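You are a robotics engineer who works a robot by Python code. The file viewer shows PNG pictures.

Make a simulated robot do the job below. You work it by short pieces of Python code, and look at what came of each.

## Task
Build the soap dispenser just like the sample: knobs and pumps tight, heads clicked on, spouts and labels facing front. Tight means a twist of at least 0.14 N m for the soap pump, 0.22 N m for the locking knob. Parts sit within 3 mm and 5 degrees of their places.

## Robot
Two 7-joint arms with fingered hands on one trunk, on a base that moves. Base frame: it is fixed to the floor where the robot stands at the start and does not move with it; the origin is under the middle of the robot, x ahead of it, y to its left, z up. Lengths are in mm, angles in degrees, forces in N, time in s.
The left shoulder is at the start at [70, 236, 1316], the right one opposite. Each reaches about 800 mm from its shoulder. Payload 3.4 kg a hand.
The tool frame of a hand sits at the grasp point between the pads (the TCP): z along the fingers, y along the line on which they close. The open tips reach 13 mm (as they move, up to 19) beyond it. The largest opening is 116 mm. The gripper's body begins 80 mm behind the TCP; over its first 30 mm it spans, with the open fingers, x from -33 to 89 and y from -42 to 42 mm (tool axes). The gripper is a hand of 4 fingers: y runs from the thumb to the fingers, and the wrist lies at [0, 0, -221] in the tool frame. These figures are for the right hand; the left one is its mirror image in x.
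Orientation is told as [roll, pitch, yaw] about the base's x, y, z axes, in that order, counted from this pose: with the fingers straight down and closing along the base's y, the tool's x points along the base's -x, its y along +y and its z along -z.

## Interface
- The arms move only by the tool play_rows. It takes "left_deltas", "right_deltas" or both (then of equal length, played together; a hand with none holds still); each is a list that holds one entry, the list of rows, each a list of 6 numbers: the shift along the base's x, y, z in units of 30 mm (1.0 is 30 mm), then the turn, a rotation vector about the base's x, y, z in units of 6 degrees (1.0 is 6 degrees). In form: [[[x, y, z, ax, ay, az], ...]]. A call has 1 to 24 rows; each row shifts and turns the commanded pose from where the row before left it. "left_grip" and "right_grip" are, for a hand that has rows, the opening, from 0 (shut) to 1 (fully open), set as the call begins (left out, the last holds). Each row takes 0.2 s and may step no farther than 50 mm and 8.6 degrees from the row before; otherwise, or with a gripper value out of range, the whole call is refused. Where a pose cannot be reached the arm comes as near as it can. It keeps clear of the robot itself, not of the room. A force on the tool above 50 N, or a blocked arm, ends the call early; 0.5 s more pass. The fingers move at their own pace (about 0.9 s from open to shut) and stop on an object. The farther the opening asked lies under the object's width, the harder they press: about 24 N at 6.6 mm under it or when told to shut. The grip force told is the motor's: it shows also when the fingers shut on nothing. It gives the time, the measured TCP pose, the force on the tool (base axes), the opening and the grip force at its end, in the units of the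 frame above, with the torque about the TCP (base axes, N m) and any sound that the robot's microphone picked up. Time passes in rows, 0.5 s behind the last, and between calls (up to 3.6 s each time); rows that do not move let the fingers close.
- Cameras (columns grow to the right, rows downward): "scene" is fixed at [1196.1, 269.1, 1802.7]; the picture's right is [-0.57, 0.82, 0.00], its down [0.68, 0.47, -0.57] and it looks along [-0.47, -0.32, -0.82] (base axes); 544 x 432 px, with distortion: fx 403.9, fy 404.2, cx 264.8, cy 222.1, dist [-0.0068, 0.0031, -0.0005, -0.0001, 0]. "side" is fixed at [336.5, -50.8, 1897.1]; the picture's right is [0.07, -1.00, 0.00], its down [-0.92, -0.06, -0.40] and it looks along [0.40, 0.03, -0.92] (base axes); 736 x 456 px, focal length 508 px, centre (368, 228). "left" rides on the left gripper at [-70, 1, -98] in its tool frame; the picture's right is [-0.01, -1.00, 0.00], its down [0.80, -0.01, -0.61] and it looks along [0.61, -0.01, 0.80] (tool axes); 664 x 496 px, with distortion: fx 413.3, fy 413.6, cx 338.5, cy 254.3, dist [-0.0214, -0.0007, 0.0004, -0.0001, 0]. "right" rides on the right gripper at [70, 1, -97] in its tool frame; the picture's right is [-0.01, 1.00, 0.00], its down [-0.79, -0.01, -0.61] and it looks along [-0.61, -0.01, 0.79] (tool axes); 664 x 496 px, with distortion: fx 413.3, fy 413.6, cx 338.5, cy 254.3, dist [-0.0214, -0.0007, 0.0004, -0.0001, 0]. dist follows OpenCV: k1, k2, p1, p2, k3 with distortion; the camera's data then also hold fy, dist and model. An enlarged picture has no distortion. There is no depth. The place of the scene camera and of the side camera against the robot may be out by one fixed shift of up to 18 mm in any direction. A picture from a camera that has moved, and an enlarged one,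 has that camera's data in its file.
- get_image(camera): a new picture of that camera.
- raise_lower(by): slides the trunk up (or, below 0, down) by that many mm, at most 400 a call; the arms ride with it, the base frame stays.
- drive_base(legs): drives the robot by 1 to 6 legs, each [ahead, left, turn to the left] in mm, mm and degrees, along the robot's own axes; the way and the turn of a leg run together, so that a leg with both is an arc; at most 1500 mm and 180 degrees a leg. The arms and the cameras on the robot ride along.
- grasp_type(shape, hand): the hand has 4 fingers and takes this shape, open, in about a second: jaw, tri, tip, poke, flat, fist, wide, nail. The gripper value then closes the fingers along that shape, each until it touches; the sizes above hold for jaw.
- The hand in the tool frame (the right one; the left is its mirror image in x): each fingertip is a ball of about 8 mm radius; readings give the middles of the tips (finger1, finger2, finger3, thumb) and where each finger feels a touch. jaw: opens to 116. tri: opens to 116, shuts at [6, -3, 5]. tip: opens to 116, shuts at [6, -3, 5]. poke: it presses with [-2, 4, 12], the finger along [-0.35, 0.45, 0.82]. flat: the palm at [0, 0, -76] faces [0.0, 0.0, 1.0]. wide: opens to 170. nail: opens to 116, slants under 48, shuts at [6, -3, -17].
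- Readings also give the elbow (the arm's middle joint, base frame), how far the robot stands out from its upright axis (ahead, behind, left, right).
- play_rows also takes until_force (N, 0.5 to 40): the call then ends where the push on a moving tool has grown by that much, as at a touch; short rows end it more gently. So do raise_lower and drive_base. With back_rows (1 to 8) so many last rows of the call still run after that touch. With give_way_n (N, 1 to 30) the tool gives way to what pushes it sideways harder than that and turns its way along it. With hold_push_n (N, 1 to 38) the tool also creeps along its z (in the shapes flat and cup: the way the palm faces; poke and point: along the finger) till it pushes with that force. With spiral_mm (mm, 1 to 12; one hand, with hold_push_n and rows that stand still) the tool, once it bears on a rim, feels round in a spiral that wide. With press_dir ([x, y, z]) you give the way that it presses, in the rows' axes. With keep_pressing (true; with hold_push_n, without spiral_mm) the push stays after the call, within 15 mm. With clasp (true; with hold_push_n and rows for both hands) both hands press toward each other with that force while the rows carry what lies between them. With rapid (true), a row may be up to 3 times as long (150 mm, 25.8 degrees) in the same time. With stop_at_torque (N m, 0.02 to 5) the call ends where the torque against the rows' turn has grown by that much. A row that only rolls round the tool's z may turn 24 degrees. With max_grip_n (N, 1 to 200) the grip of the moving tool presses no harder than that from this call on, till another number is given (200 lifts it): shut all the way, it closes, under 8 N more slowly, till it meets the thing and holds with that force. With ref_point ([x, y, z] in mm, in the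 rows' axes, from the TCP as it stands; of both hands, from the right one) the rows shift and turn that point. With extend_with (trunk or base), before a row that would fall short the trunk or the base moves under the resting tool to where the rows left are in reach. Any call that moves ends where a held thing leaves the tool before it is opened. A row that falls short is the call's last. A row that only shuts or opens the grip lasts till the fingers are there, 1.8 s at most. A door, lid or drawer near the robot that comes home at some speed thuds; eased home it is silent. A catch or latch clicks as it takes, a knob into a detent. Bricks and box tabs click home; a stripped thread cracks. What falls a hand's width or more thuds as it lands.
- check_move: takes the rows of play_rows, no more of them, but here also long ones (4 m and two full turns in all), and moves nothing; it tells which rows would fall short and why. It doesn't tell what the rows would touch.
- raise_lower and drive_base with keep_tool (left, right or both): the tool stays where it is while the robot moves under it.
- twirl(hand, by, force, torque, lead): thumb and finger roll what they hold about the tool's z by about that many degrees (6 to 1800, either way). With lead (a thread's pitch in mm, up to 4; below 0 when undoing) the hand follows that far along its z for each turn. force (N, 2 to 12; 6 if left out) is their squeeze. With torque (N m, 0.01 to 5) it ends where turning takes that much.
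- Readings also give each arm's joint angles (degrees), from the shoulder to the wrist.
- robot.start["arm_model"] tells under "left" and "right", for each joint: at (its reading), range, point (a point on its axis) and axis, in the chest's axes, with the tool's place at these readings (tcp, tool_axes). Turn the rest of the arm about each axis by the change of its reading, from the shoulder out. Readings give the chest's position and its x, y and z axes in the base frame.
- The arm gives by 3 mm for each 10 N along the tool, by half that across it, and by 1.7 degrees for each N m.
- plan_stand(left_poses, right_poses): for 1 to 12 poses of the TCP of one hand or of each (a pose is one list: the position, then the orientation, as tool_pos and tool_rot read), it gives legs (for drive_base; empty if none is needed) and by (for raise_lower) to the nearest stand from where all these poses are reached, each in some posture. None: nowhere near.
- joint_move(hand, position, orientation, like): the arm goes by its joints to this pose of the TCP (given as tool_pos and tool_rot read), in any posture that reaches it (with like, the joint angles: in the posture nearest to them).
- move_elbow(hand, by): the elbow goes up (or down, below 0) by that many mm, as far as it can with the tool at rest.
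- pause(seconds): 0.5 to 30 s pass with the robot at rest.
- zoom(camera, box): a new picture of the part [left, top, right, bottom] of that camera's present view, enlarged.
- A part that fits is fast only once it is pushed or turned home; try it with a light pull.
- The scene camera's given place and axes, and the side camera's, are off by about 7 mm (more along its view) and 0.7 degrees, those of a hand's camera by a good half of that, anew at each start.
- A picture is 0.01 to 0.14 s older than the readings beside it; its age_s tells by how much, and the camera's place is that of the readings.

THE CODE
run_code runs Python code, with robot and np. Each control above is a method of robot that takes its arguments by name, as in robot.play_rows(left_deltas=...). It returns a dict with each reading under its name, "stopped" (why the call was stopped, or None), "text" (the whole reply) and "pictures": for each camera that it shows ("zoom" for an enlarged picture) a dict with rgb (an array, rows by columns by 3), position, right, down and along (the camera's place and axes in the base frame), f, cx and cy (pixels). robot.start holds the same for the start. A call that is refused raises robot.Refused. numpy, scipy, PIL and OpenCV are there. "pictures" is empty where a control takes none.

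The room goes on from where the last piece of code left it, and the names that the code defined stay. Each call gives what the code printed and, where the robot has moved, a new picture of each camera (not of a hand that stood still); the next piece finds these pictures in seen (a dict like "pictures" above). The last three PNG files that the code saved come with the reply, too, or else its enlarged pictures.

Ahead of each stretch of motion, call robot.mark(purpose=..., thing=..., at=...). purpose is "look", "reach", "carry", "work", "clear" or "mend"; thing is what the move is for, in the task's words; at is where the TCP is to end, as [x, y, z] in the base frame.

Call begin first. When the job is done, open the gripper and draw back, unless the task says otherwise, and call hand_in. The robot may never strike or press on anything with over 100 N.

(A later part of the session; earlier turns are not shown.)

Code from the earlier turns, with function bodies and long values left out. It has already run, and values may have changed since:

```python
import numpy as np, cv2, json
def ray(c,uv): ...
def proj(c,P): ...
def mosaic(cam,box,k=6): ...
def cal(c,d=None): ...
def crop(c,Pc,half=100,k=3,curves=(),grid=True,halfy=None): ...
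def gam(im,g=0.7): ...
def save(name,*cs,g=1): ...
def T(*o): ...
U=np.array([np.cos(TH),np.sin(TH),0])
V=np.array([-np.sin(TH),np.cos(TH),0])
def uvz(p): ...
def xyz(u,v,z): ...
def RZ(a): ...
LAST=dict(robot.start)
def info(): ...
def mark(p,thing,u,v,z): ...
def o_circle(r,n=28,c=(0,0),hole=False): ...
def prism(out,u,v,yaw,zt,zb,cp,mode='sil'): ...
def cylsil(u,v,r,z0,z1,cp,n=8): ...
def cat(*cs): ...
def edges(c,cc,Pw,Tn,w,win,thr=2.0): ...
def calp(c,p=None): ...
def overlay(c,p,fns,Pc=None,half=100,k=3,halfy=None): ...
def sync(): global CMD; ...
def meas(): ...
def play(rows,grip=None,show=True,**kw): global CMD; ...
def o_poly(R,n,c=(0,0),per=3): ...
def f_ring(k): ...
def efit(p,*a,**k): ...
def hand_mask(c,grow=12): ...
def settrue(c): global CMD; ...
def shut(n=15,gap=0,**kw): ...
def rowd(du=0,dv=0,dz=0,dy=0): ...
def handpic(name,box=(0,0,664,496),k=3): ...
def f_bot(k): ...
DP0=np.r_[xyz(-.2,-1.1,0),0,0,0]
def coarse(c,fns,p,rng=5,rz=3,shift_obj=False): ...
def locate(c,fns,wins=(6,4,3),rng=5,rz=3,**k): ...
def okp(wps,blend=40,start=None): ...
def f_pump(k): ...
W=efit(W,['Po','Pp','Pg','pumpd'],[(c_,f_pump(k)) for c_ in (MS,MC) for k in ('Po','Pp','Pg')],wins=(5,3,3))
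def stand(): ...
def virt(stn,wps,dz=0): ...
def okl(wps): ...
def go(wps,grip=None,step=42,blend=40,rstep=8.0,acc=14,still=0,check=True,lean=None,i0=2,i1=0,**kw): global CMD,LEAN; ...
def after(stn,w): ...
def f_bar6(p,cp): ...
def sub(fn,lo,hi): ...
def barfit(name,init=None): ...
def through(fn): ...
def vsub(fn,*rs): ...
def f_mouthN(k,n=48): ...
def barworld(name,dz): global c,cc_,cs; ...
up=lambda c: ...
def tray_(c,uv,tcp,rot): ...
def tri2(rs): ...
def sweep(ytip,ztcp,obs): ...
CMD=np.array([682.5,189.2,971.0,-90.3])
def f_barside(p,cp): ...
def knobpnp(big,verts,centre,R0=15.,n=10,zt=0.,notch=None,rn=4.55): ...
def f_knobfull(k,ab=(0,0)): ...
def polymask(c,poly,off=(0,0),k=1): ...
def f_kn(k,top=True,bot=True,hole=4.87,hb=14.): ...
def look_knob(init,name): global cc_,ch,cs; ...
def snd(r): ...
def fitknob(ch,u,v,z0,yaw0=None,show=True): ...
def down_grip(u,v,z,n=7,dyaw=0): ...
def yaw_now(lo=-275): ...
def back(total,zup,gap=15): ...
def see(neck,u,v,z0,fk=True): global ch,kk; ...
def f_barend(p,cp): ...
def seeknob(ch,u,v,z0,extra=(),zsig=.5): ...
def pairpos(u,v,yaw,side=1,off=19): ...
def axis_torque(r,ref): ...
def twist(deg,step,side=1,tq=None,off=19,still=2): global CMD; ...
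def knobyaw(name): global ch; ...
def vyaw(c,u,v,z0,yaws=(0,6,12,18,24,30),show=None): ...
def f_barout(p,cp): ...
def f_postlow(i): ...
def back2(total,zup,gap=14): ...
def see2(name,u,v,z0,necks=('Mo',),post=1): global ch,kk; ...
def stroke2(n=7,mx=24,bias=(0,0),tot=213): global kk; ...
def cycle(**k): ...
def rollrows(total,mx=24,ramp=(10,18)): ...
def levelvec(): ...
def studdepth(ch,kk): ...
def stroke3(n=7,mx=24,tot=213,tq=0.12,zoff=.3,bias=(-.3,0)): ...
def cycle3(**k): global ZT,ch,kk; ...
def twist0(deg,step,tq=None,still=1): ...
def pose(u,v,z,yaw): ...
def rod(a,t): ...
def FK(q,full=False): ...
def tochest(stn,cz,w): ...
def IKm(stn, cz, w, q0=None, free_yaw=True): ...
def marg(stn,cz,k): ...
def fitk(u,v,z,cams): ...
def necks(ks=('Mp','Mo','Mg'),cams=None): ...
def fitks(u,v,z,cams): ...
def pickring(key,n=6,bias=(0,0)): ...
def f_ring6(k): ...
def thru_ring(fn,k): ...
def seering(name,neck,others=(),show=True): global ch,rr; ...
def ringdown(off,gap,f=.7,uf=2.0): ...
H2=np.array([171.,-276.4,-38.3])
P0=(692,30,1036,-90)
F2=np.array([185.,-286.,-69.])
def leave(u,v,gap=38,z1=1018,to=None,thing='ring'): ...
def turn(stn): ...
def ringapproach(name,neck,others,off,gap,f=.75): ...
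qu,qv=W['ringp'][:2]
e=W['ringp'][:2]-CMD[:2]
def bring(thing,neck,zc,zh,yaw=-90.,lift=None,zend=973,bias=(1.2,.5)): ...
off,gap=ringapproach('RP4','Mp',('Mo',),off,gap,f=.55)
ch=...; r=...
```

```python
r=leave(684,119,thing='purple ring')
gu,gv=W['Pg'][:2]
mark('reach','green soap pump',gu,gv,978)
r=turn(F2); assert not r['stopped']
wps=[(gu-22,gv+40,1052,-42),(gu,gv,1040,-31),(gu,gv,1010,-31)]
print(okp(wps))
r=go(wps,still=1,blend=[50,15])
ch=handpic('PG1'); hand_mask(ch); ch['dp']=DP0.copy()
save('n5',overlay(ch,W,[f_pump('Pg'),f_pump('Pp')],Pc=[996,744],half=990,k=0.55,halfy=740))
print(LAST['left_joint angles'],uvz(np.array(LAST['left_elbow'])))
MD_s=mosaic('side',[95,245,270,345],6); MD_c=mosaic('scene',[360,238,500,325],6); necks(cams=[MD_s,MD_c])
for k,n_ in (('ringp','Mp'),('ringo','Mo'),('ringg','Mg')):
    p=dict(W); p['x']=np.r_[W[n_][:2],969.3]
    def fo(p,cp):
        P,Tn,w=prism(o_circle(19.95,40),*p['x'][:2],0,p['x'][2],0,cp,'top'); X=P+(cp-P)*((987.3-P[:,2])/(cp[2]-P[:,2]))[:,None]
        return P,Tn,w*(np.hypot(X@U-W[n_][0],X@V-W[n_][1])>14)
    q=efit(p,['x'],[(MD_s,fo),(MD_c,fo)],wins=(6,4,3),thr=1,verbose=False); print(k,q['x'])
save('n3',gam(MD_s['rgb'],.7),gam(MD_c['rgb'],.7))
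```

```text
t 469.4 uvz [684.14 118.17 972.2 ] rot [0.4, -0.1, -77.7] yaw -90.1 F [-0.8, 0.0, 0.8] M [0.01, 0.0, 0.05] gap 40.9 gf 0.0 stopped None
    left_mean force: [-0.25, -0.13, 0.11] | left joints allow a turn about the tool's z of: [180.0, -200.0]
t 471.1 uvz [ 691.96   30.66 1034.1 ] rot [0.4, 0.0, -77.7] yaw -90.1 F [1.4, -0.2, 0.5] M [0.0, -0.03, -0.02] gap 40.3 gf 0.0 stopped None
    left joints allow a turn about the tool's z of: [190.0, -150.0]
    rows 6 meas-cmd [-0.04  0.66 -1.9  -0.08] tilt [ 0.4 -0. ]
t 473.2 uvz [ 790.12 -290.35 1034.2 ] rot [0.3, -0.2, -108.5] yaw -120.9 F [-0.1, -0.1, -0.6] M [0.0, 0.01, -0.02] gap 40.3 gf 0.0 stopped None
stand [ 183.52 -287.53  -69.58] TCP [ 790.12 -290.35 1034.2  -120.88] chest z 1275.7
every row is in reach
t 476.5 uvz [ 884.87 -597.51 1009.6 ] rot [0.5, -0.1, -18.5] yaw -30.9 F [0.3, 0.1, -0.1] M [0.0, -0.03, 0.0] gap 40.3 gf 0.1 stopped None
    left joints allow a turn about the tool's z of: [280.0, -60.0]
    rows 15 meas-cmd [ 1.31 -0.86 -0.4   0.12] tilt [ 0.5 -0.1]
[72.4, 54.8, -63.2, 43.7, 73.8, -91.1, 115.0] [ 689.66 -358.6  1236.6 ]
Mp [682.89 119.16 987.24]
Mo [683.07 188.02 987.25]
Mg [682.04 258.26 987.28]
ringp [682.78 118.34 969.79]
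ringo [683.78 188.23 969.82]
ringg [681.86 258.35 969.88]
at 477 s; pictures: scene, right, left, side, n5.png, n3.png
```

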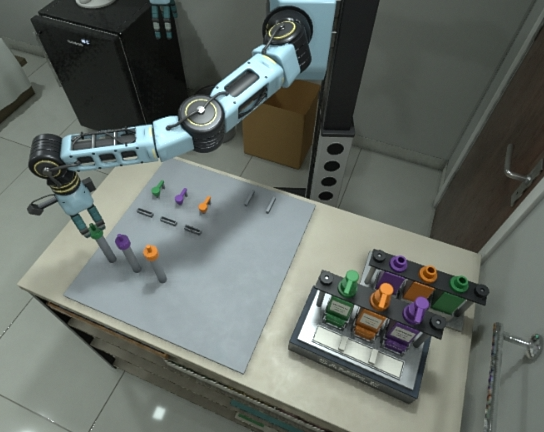

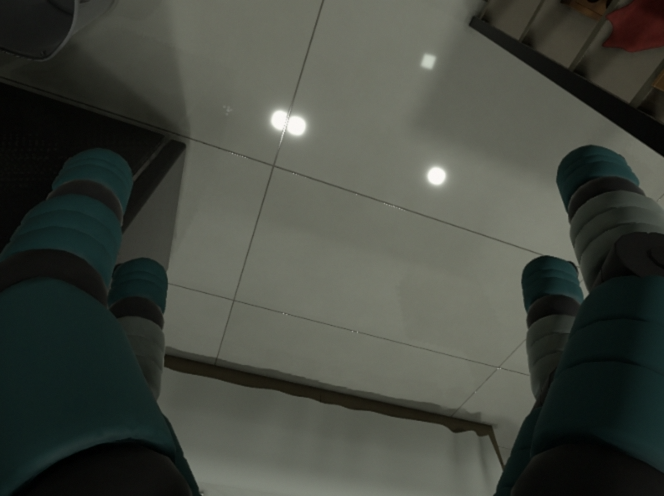

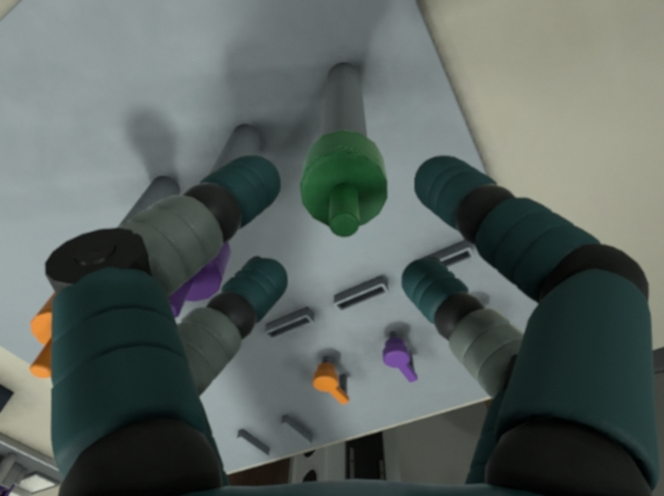

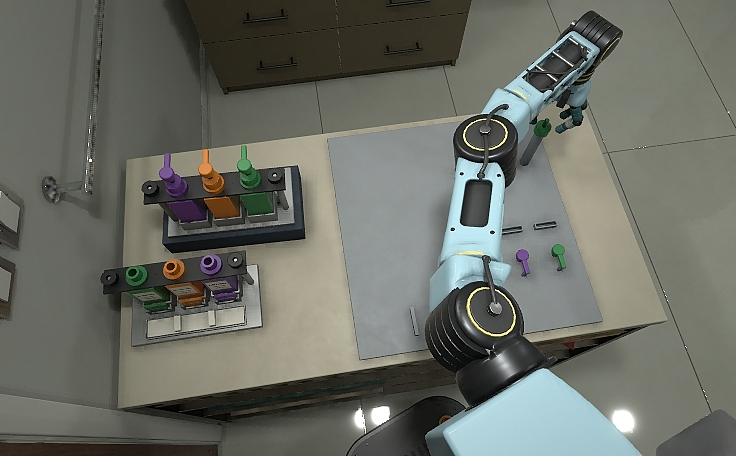

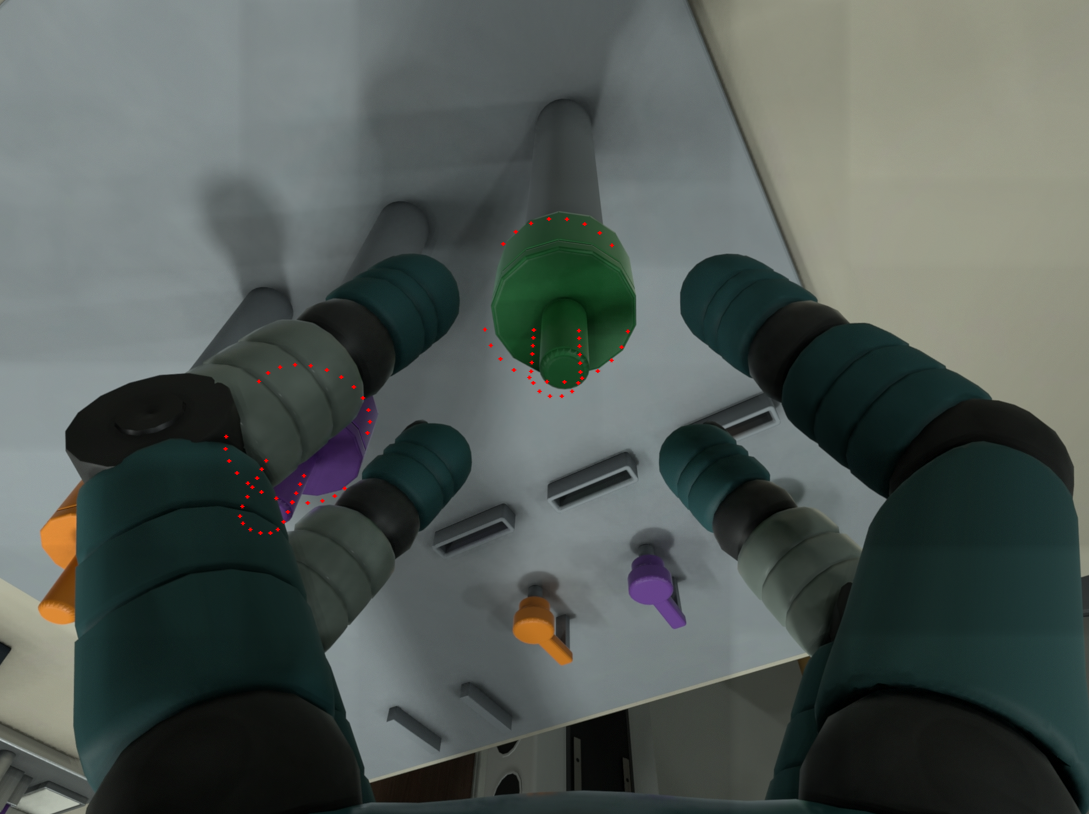

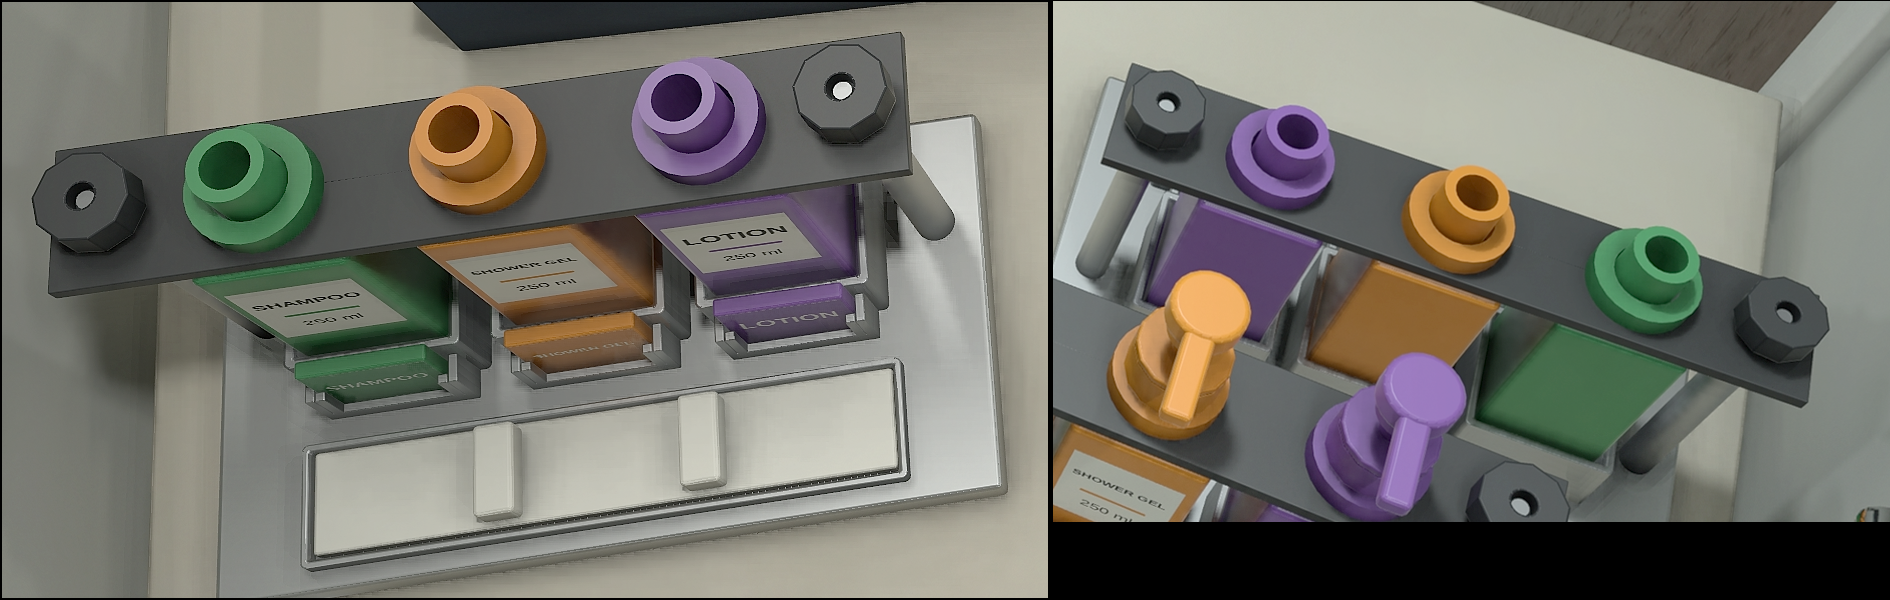

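```python
def seepump0(ch,k):
    best=None; key='dp_'+ch['id']
    for y0 in (-10,0,10):
        p=dict(W); p[k]=np.r_[W[k][:2],y0]; ch['dp']=DP0.copy(); d=coarse(ch,[f_pump(k)],p,5,1.5); p[key]=DP0.copy(); p[key][:3]-=xyz(*d)
        q=efit(p,[k,key],[(ch,f_pump(k))],wins=(6,4,3),prior=lambda p:[(p[k][:2]-W[k][:2])/.05,p[key]/np.array([3,3,1.2,.15,.15,.15])],thr=1,verbose=False)
        cc=calp(ch,q); P3=f_pump(k)(q,cc['position']); t,n,ok=edges(ch,cc,*P3,3,1); e=np.abs(np.einsum('ij,ij->i',proj(cc,P3[0])-t,n)); sc=np.sum((ok>0)*np.exp(-e*e))
        if best is None or sc>best[0]: best=(sc,q)
    q=best[1]; ch['dp']=q[key].copy(); settrue(ch); print(k,q[k],'TCP',CMD); return q
q=seepump0(ch,'Pg')
z=mosaic('left',[290,120,400,245],6)
save('n5',overlay(ch,q,[f_pump('Pg')],half=200,k=1.9),gam(z['rgb'],.6))
```

```text
Pg [ 883.56 -596.64   17.96] TCP [ 882.83 -596.9  1009.97  -30.74]
at 477 s; pictures: n5.png
```

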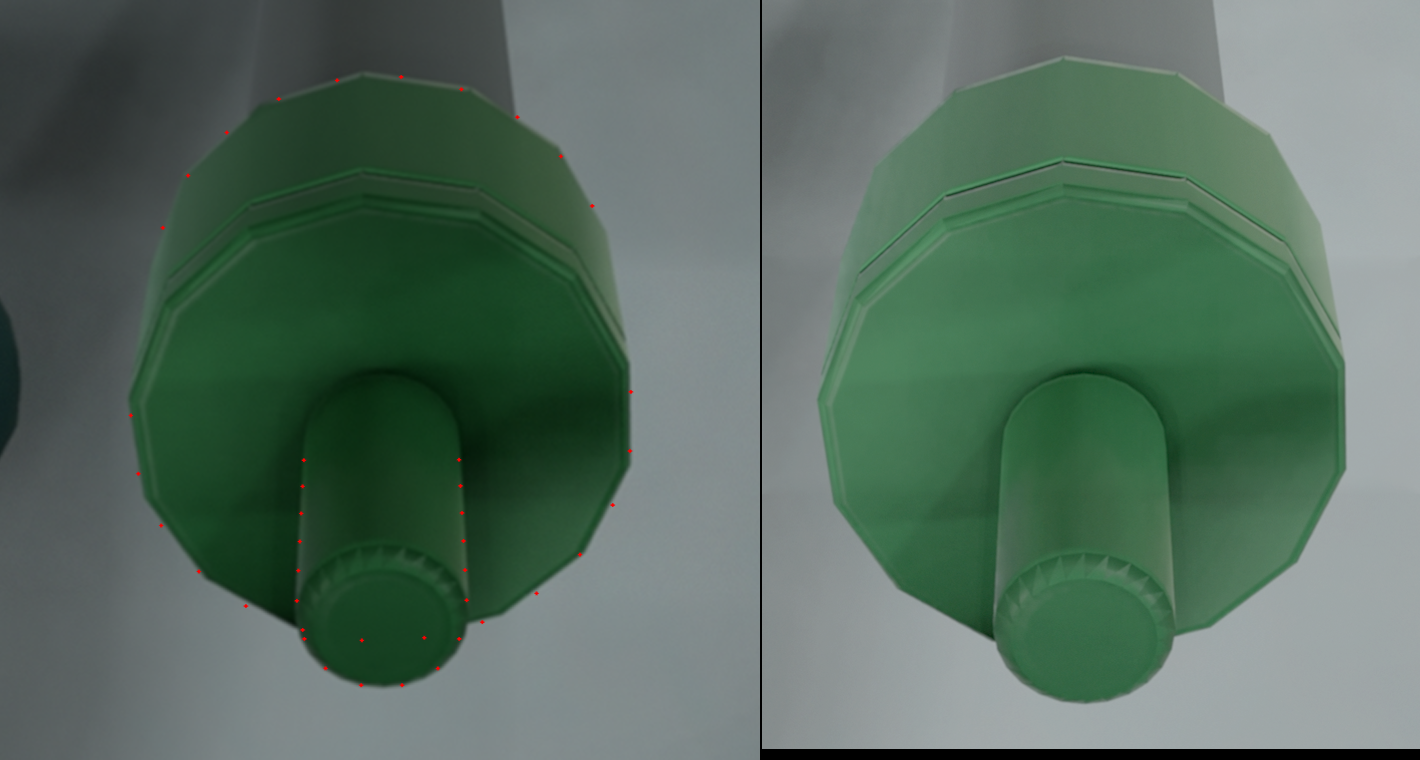

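```python
def f_pump(k):
    def f(p,cp):
        R,zt,h,rs,zs=p['pumpd']; u,v,yaw=p[k][:3]; dz=p[k][3] if len(p[k])>3 else 0.
        return cat(prism(o_poly(16.45,14,per=2),u,v,yaw,zt+dz,zt+dz-h,cp,'sil'),cylsil(u,v,rs,zt+dz+4,zs+dz-2,cp,6),prism(o_circle(rs-.3,12),u,v,0,zs+dz-.3,zs,cp,'far'))
    return f
q=seepump0(ch,'Pg')
def pickpump(k,n=10):
    e=W[k][:2]-CMD[:2]; e=e*.55; dz=977.3-CMD[2]; lv=levelvec(); lv=lv if np.linalg.norm(lv)>.35 else lv*0
    rows=[rowd(e[0]*.5,e[1]*.5,dz*.2),rowd(e[0]*.5,e[1]*.5,dz*.32),rowd(0,0,dz*.3),rowd(0,0,dz*.18),[0.]*6]
    for q_ in rows[:2]: q_[3:5]=[float(a) for a in lv[:2]/12]
    r=play(rows,grip=28); print(r.get('left_touch'))
    r=shut(n); print(r.get('left_touch')); return r
r=pickpump('Pg')
ch=handpic('PG2'); save('n4',crop(ch,[1030,760],330,1.4,halfy=300),g=.6)
```

```text
Pg [ 883.56 -596.64    0.92] TCP [ 883.28 -597.1  1010.71  -30.74]
t 477.8 uvz [ 884.14 -596.63  974.9 ] rot [-0.2, 0.0, -18.5] yaw -30.9 F [-0.6, -0.2, 1.3] M [-0.02, 0.0, -0.01] gap 26.9 gf 0.0 stopped None
    left joints allow a turn about the tool's z of: [280.0, -60.0]
None
t 479.0 uvz [ 884.36 -596.57  974.8 ] rot [-0.2, 0.0, -18.5] yaw -30.9 F [-0.8, -0.5, -0.5] M [-0.02, 0.03, 0.05] gap 10.7 gf 10.3 stopped None
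    left_mean force: [-0.14, 0.04, 0.17] | left_touch: [[-12.7, 9.3, 2.7], [14.2, 8.8, 3.3], [13.3, -8.6, 2.4], [-13.9, -6.9, 3.0]] | left joints allow a turn about the tool's z of: [280.0, -60.0]
    tips [[-19.6, 10.8, 2.5], [19.1, 11.9, 4.1], [19.6, -12.1, 3.8], [-19.2, -9.1, 3.0]]
[[-12.7, 9.3, 2.7], [14.2, 8.8, 3.3], [13.3, -8.6, 2.4], [-13.9, -6.9, 3.0]]
at 479 s; pictures: scene, left, side, n4.png
```

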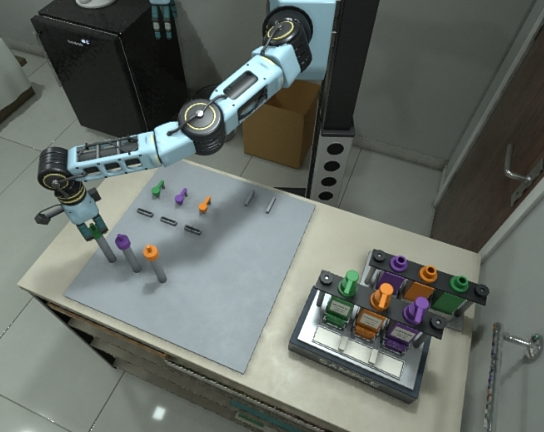

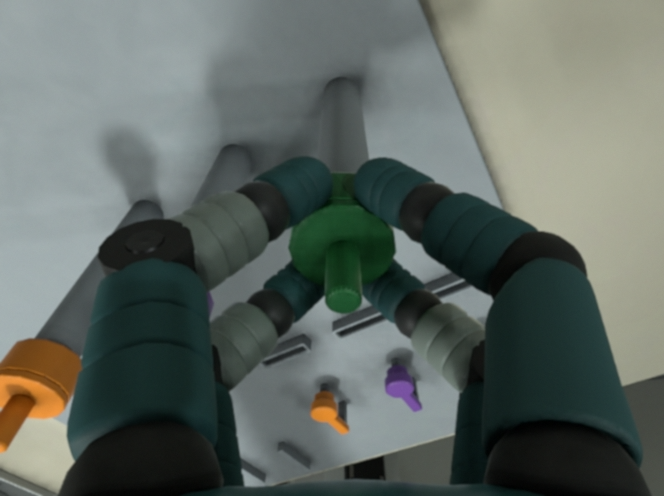

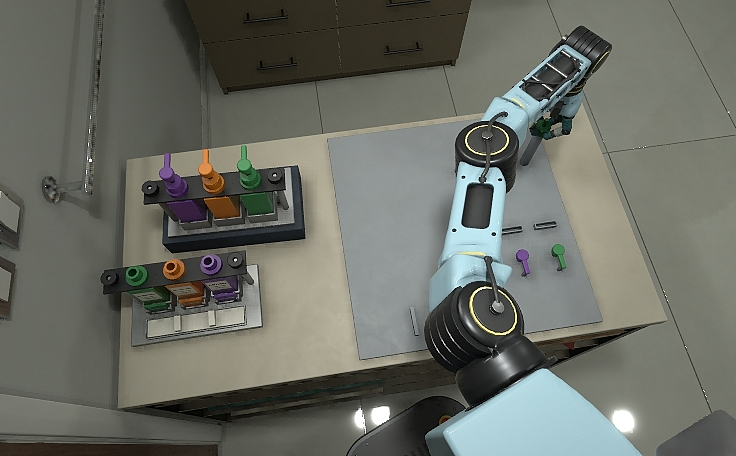

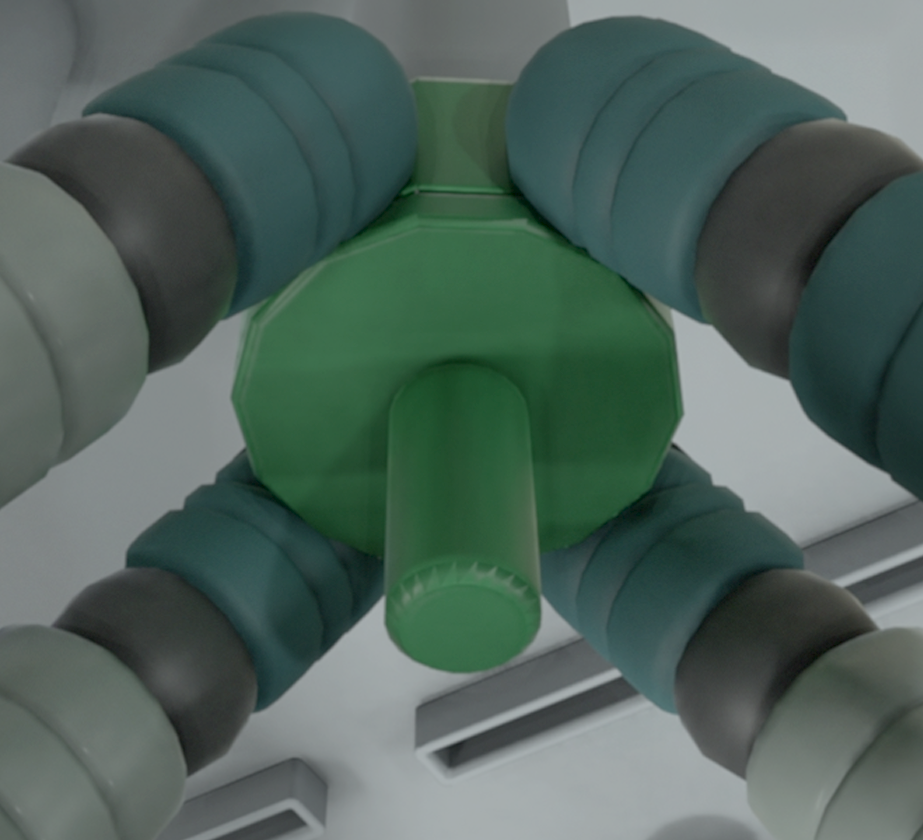

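```python
sync(); CMD[:2]=W['Pg'][:2]; CMD[2]=976.3
mark('carry','green soap pump',*W['Mg'][:2],990)
wps=[(gu,gv,1113,CMD[3])]; print(okp(wps))
r=go(wps,step=28,acc=7)
print(r['left_fingertips'],r['left_joint angles'])
cs=mosaic('side',[500,50,640,190],6); cc_=mosaic('scene',[20,140,130,270],6)
save('n3',gam(cs['rgb'],.7),gam(cc_['rgb'],.7))
ch=handpic('PG3'); save('n4',crop(ch,[1030,560],330,1.0,halfy=500),g=.6)
```

```text
every row is in reach
t 481.1 uvz [ 884.69 -596.95 1112.6 ] rot [-0.2, 0.0, -18.5] yaw -30.9 F [0.4, 0.5, -0.1] M [-0.01, 0.03, 0.0] gap 7.9 gf 9.9 stopped None
    left_touch: [[-14.1, 7.3, 3.1], [13.9, 7.8, 3.0], [14.2, -8.8, 3.1], [-14.5, -6.3, 3.5]] | left joints allow a turn about the tool's z of: [280.0, -60.0]
    rows 8 meas-cmd [ 1.13 -0.31 -0.4   0.  ] tilt [-0.2  0. ]
[[-19.3, 9.8, 3.9], [18.6, 11.7, 2.5], [19.5, -11.3, 3.1], [-19.2, -9.5, 3.7]] [84.0, 54.0, -59.7, 42.6, 68.6, -103.9, 113.5]
at 481 s; pictures: scene, left, side, n3.png, n4.png
```

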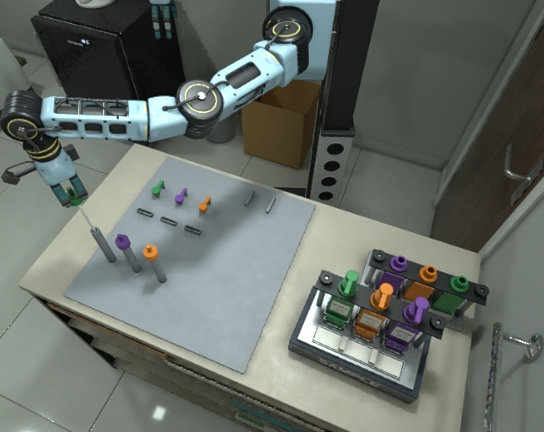

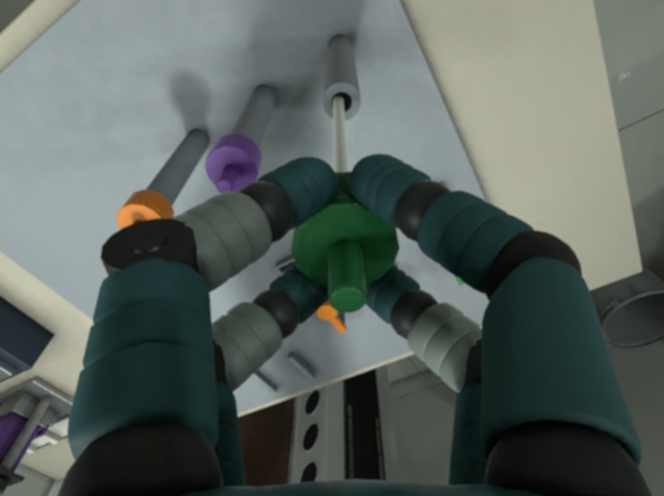

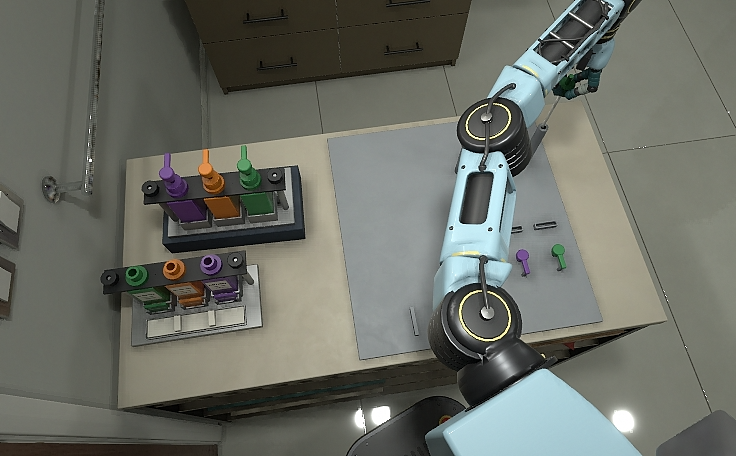

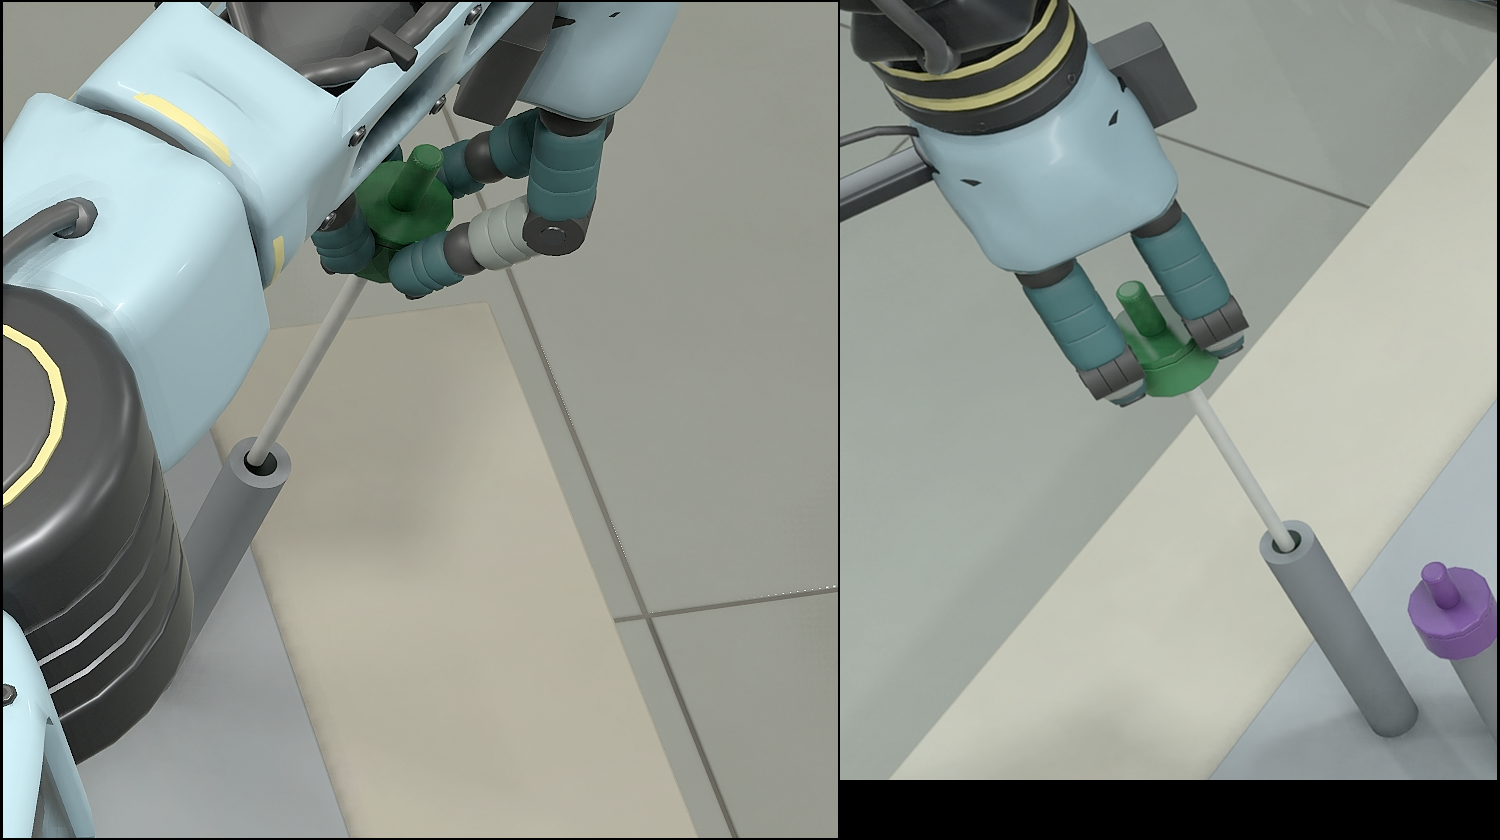

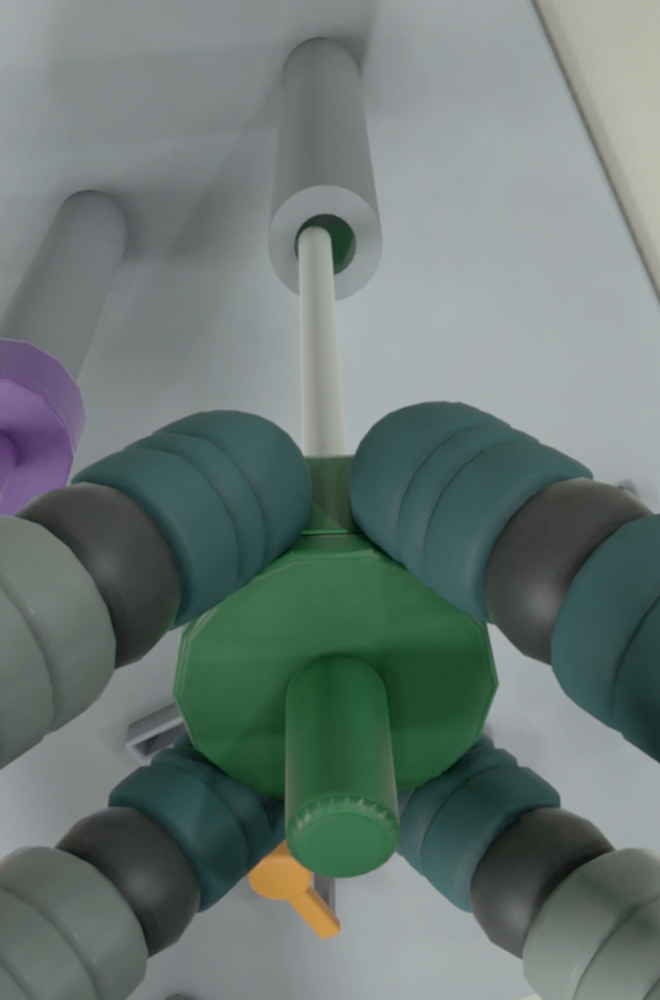

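```python
for nm,a,b in (('holder',(260,461),(1286-840,542)),('tip',(255,459),(1286-840,545)),('stem top',(427,156),(1130-840,292))):
    P_,e=T((cs,a),(cc_,b)); print(nm,uvz(P_),e)
print(meas(),uvz(ch['tcp']))
```

```text
holder [ 883.8  -596.64  975.45] [0.1, 0.1]
tip [ 885.04 -595.43  975.43] [0.2, 0.2]
stem top [ 884.24 -596.81 1137.15] [0.1, 0.1]
[ 884.69 -596.95 1112.6   -30.88] [ 885.21 -596.37 1112.78]
at 481 s; pictures: none, as the robot has not moved
```

```python
def bringpump(thing,neck,yawN,first,yawP=46,zc=1148,zh=1134,test=False):
    nu,nv=W[neck][:2]+np.array([1,.3])
    s0=stand(); p=RZ(s0[2]-H2[2])@[P0[0]-H2[0],P0[1]-H2[1],0]; Pa=(p[0]+s0[0],p[1]+s0[1],zc,yawP+s0[2]-H2[2])
    w1=first+[Pa]; w2=[(nu+1,nv-1,zc,yawN),(nu,nv,zh,yawN)]
    if test: print(okp(w1,blend=14)); print(okl(w1+virt(H2,w2))); return
    mark('carry',thing,*W[neck][:2],990)
    r=go(w1,blend=[14]+[40]*4,acc=10,step=38); assert not r['stopped']; print(r['left_fingertips'],r['left_joint angles'])
    r=turn(H2); assert not r['stopped']
    r=go(w2,blend=10,acc=9,step=36,still=2); print(r['left_joint angles']); return r
first=[(gu,gv,1136,-31),(830,-520,1148,-20)]
bringpump('green soap pump','Mg',85,first,test=True)
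```

```text
every row is in reach
every row is in reach
at 481 s; pictures: scene, side
```

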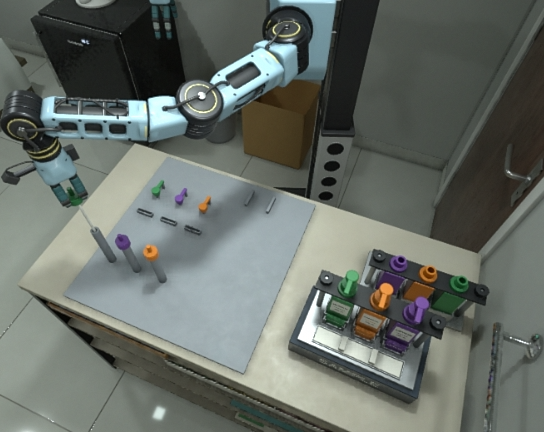

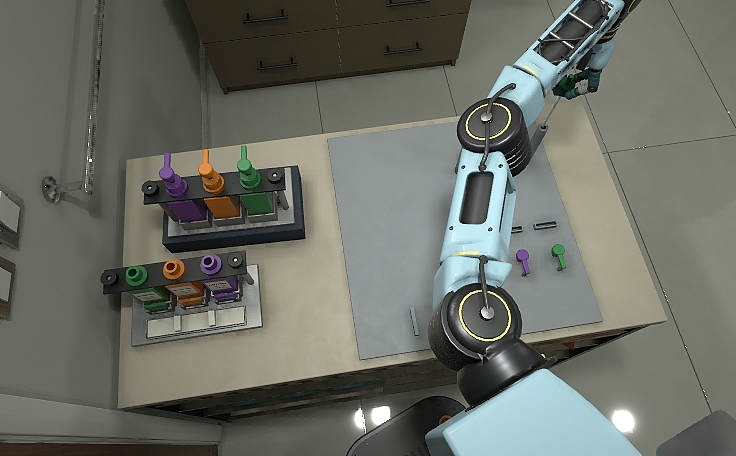

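```python
wz=mosaic('side',[0,170,70,335],6); save('n3',gam(wz['rgb'],.6))
def onv(c,uv,v):
    o,d=ray(cal(c),uv); return uvz(o+d*(v-o@V)/(d@V))
for uv in ((120,170),(110,420),(10,130),(70,560),(60,880),(10,540)): print(uv,onv(wz,uv,371),onv(wz,uv,360))
```

```text
(120, 170) [ 772.33  371.   1151.07] [ 762.38  360.   1167.3 ]
(110, 420) [ 702.18  371.   1142.59] [ 693.78  360.   1159.01]
(10, 130) [ 762.12  371.   1193.97] [ 752.39  360.   1209.25]
(70, 560) [ 659.71  371.   1151.05] [ 652.24  360.   1167.28]
(60, 880) [ 578.63  371.   1139.8 ] [ 572.95  360.   1156.28]
(10, 540) [ 657.    371.   1173.69] [ 649.59  360.   1189.42]
at 481 s; pictures: n3.png
```

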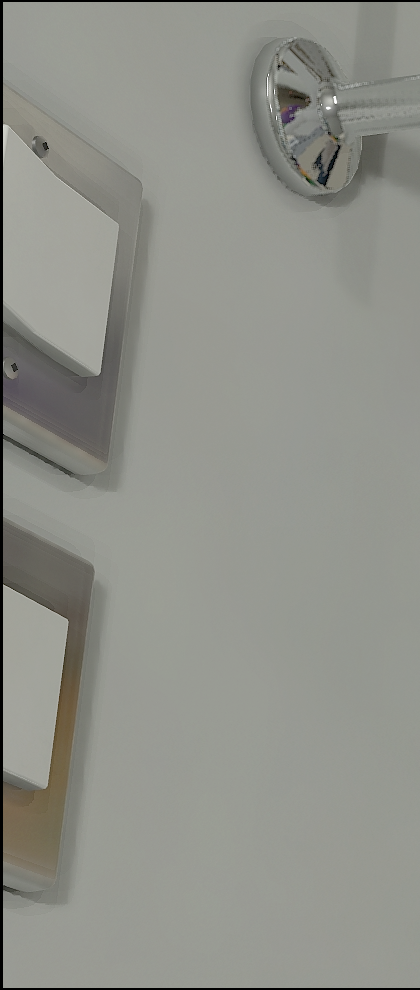

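```python
a=robot.start['pictures']['side']['rgb'][170:335,0:70]; b=robot.get_image(camera='side')['pictures']['side']['rgb'][170:335,0:70]
up=lambda im:cv2.resize(im,None,fx=5,fy=5,interpolation=cv2.INTER_CUBIC)
save('n3',gam(up(a),.6),gam(up(b),.6))
```

```text
at 481 s; pictures: n3.png
```

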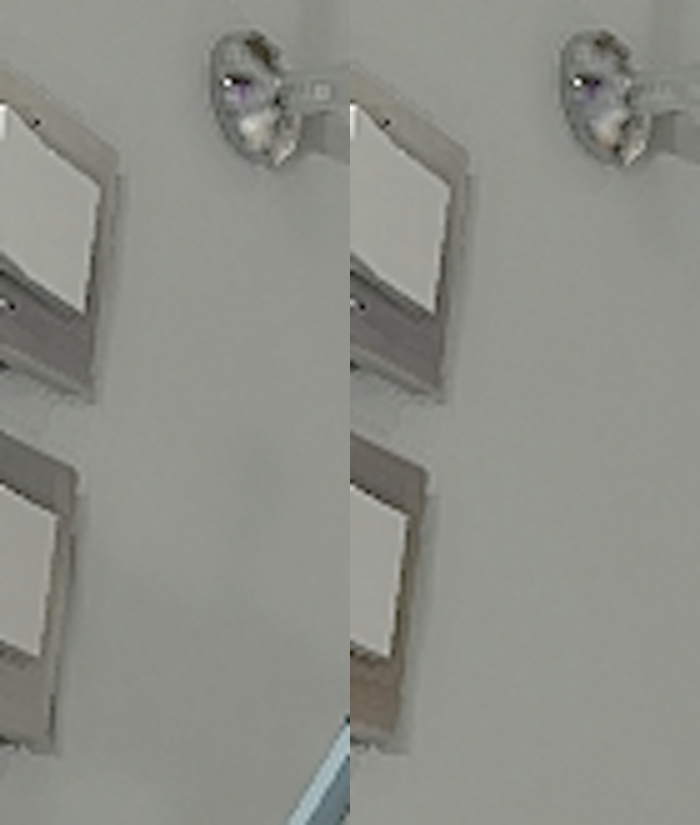

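```python
print(CMD, meas(), stand(), first)
```

```text
[ 883.56 -596.64 1113.    -30.88] [ 884.69 -596.95 1112.6   -30.88] [ 183.52 -287.53  -69.58] [(np.float64(883.5590705072855), np.float64(-596.642792104068), 1136, -31), (830, -520, 1148, -20)]
at 481 s; pictures: none, as the robot has not moved
```

```python
bringpump('green soap pump','Mg',45,first,test=True)
r=bringpump('green soap pump','Mg',45,first)
print(CMD,meas()); info()
```

```text
every row is in reach
every row is in reach
t 484.1 uvz [ 787.31 -296.18 1149.1 ] rot [0.0, 0.0, 27.0] yaw 14.6 F [0.5, -0.6, 0.4] M [0.02, 0.03, -0.03] gap 8.4 gf 7.0 stopped None
    left_touch: [[-14.1, 8.5, 3.2], [13.8, 8.4, 3.2], [14.1, -8.3, 3.4], [-15.9, -6.0, 2.6]] | left joints allow a turn about the tool's z of: [330.0, -10.0]
    rows 12 meas-cmd [-0.57  0.    1.1  -0.1 ] tilt [0. 0.]
[[-19.2, 10.1, 3.0], [18.6, 11.7, 2.5], [19.6, -11.5, 3.1], [-19.2, -9.5, 3.7]] [74.1, 128.2, -65.3, 112.5, 103.7, -97.2, 161.3]
t 486.9 uvz [ 691.56   26.96 1149.5 ] rot [-0.1, 0.0, 58.0] yaw 45.6 F [-0.2, -0.3, 0.9] M [0.02, 0.01, 0.04] gap 8.4 gf 6.6 stopped None
    left_touch: [[-14.8, 8.5, 2.6], [13.9, 8.2, 3.0], [14.1, -8.2, 2.9], [-15.3, -5.9, 2.0]]
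stand [ 174.59 -278.3   -38.28] TCP [ 691.56   26.96 1149.5    45.62] chest z 1273.1
t 489.9 uvz [ 684.12  258.95 1132.6 ] rot [0.0, -0.1, 57.5] yaw 45.1 F [-0.1, -0.4, -0.4] M [0.03, 0.0, 0.02] gap 8.4 gf 7.0 stopped None
    left_mean force: [0.02, 0.15, -0.29] | left_touch: [[-13.9, 7.7, 3.2], [14.3, 8.6, 3.5], [14.5, -7.7, 3.2], [-14.3, -6.2, 2.9]] | left joints allow a turn about the tool's z of: [280.0, -60.0]
    rows 12 meas-cmd [ 1.09  0.39 -1.4   0.12] tilt [-0.  -0.1]
[74.0, 128.8, -75.2, 69.7, 98.6, -95.2, 116.1]
[ 683.04  258.56 1134.     45.  ] [ 684.12  258.95 1132.6    45.12]
joints [74.0, 128.8, -75.2, 69.7, 98.6, -95.2, 116.1] elbow [ 405.48  133.16 1321.8 ] base [ 174.59 -278.3 ] -38.3 chest z 1274.1
tips [[-18.6, 10.5, 4.0], [18.6, 11.7, 2.5], [18.3, -9.9, 2.5], [-19.2, -9.5, 3.7]]
at 490 s; pictures: scene, right, left, side
```

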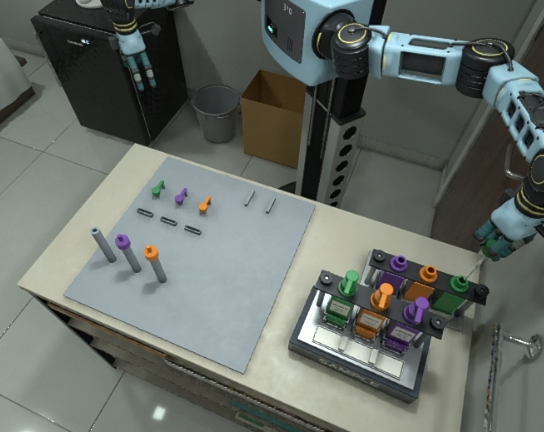

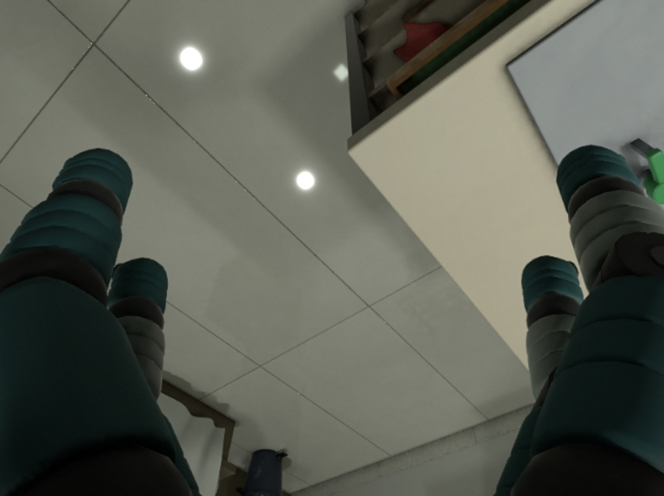

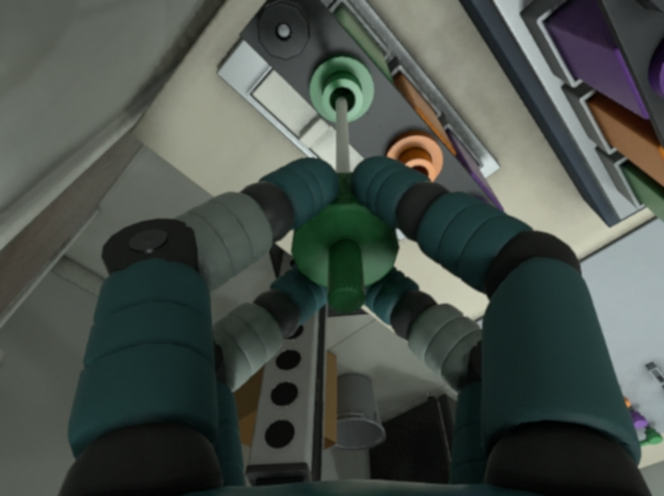

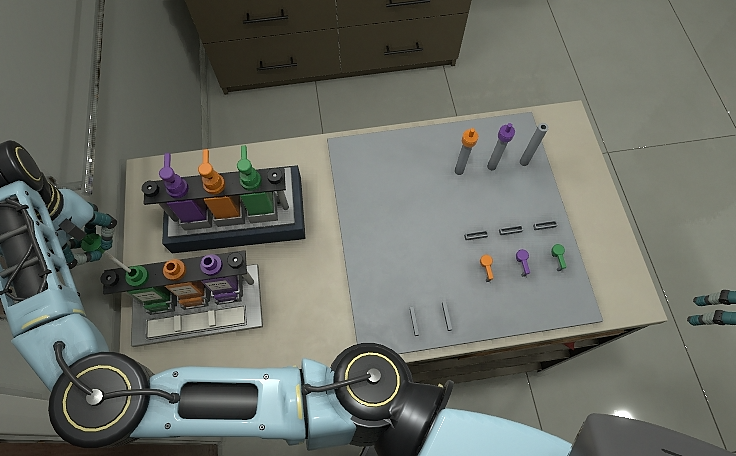

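```python
cs=mosaic('side',[70,215,200,310],6); cn=mosaic('scene',[420,215,530,320],6)
ch=handpic('hpg1',(220,0,480,330),4)
save('a',cs,cn); save('b',ch)
```

```text
at 490 s; pictures: a.png, b.png
```

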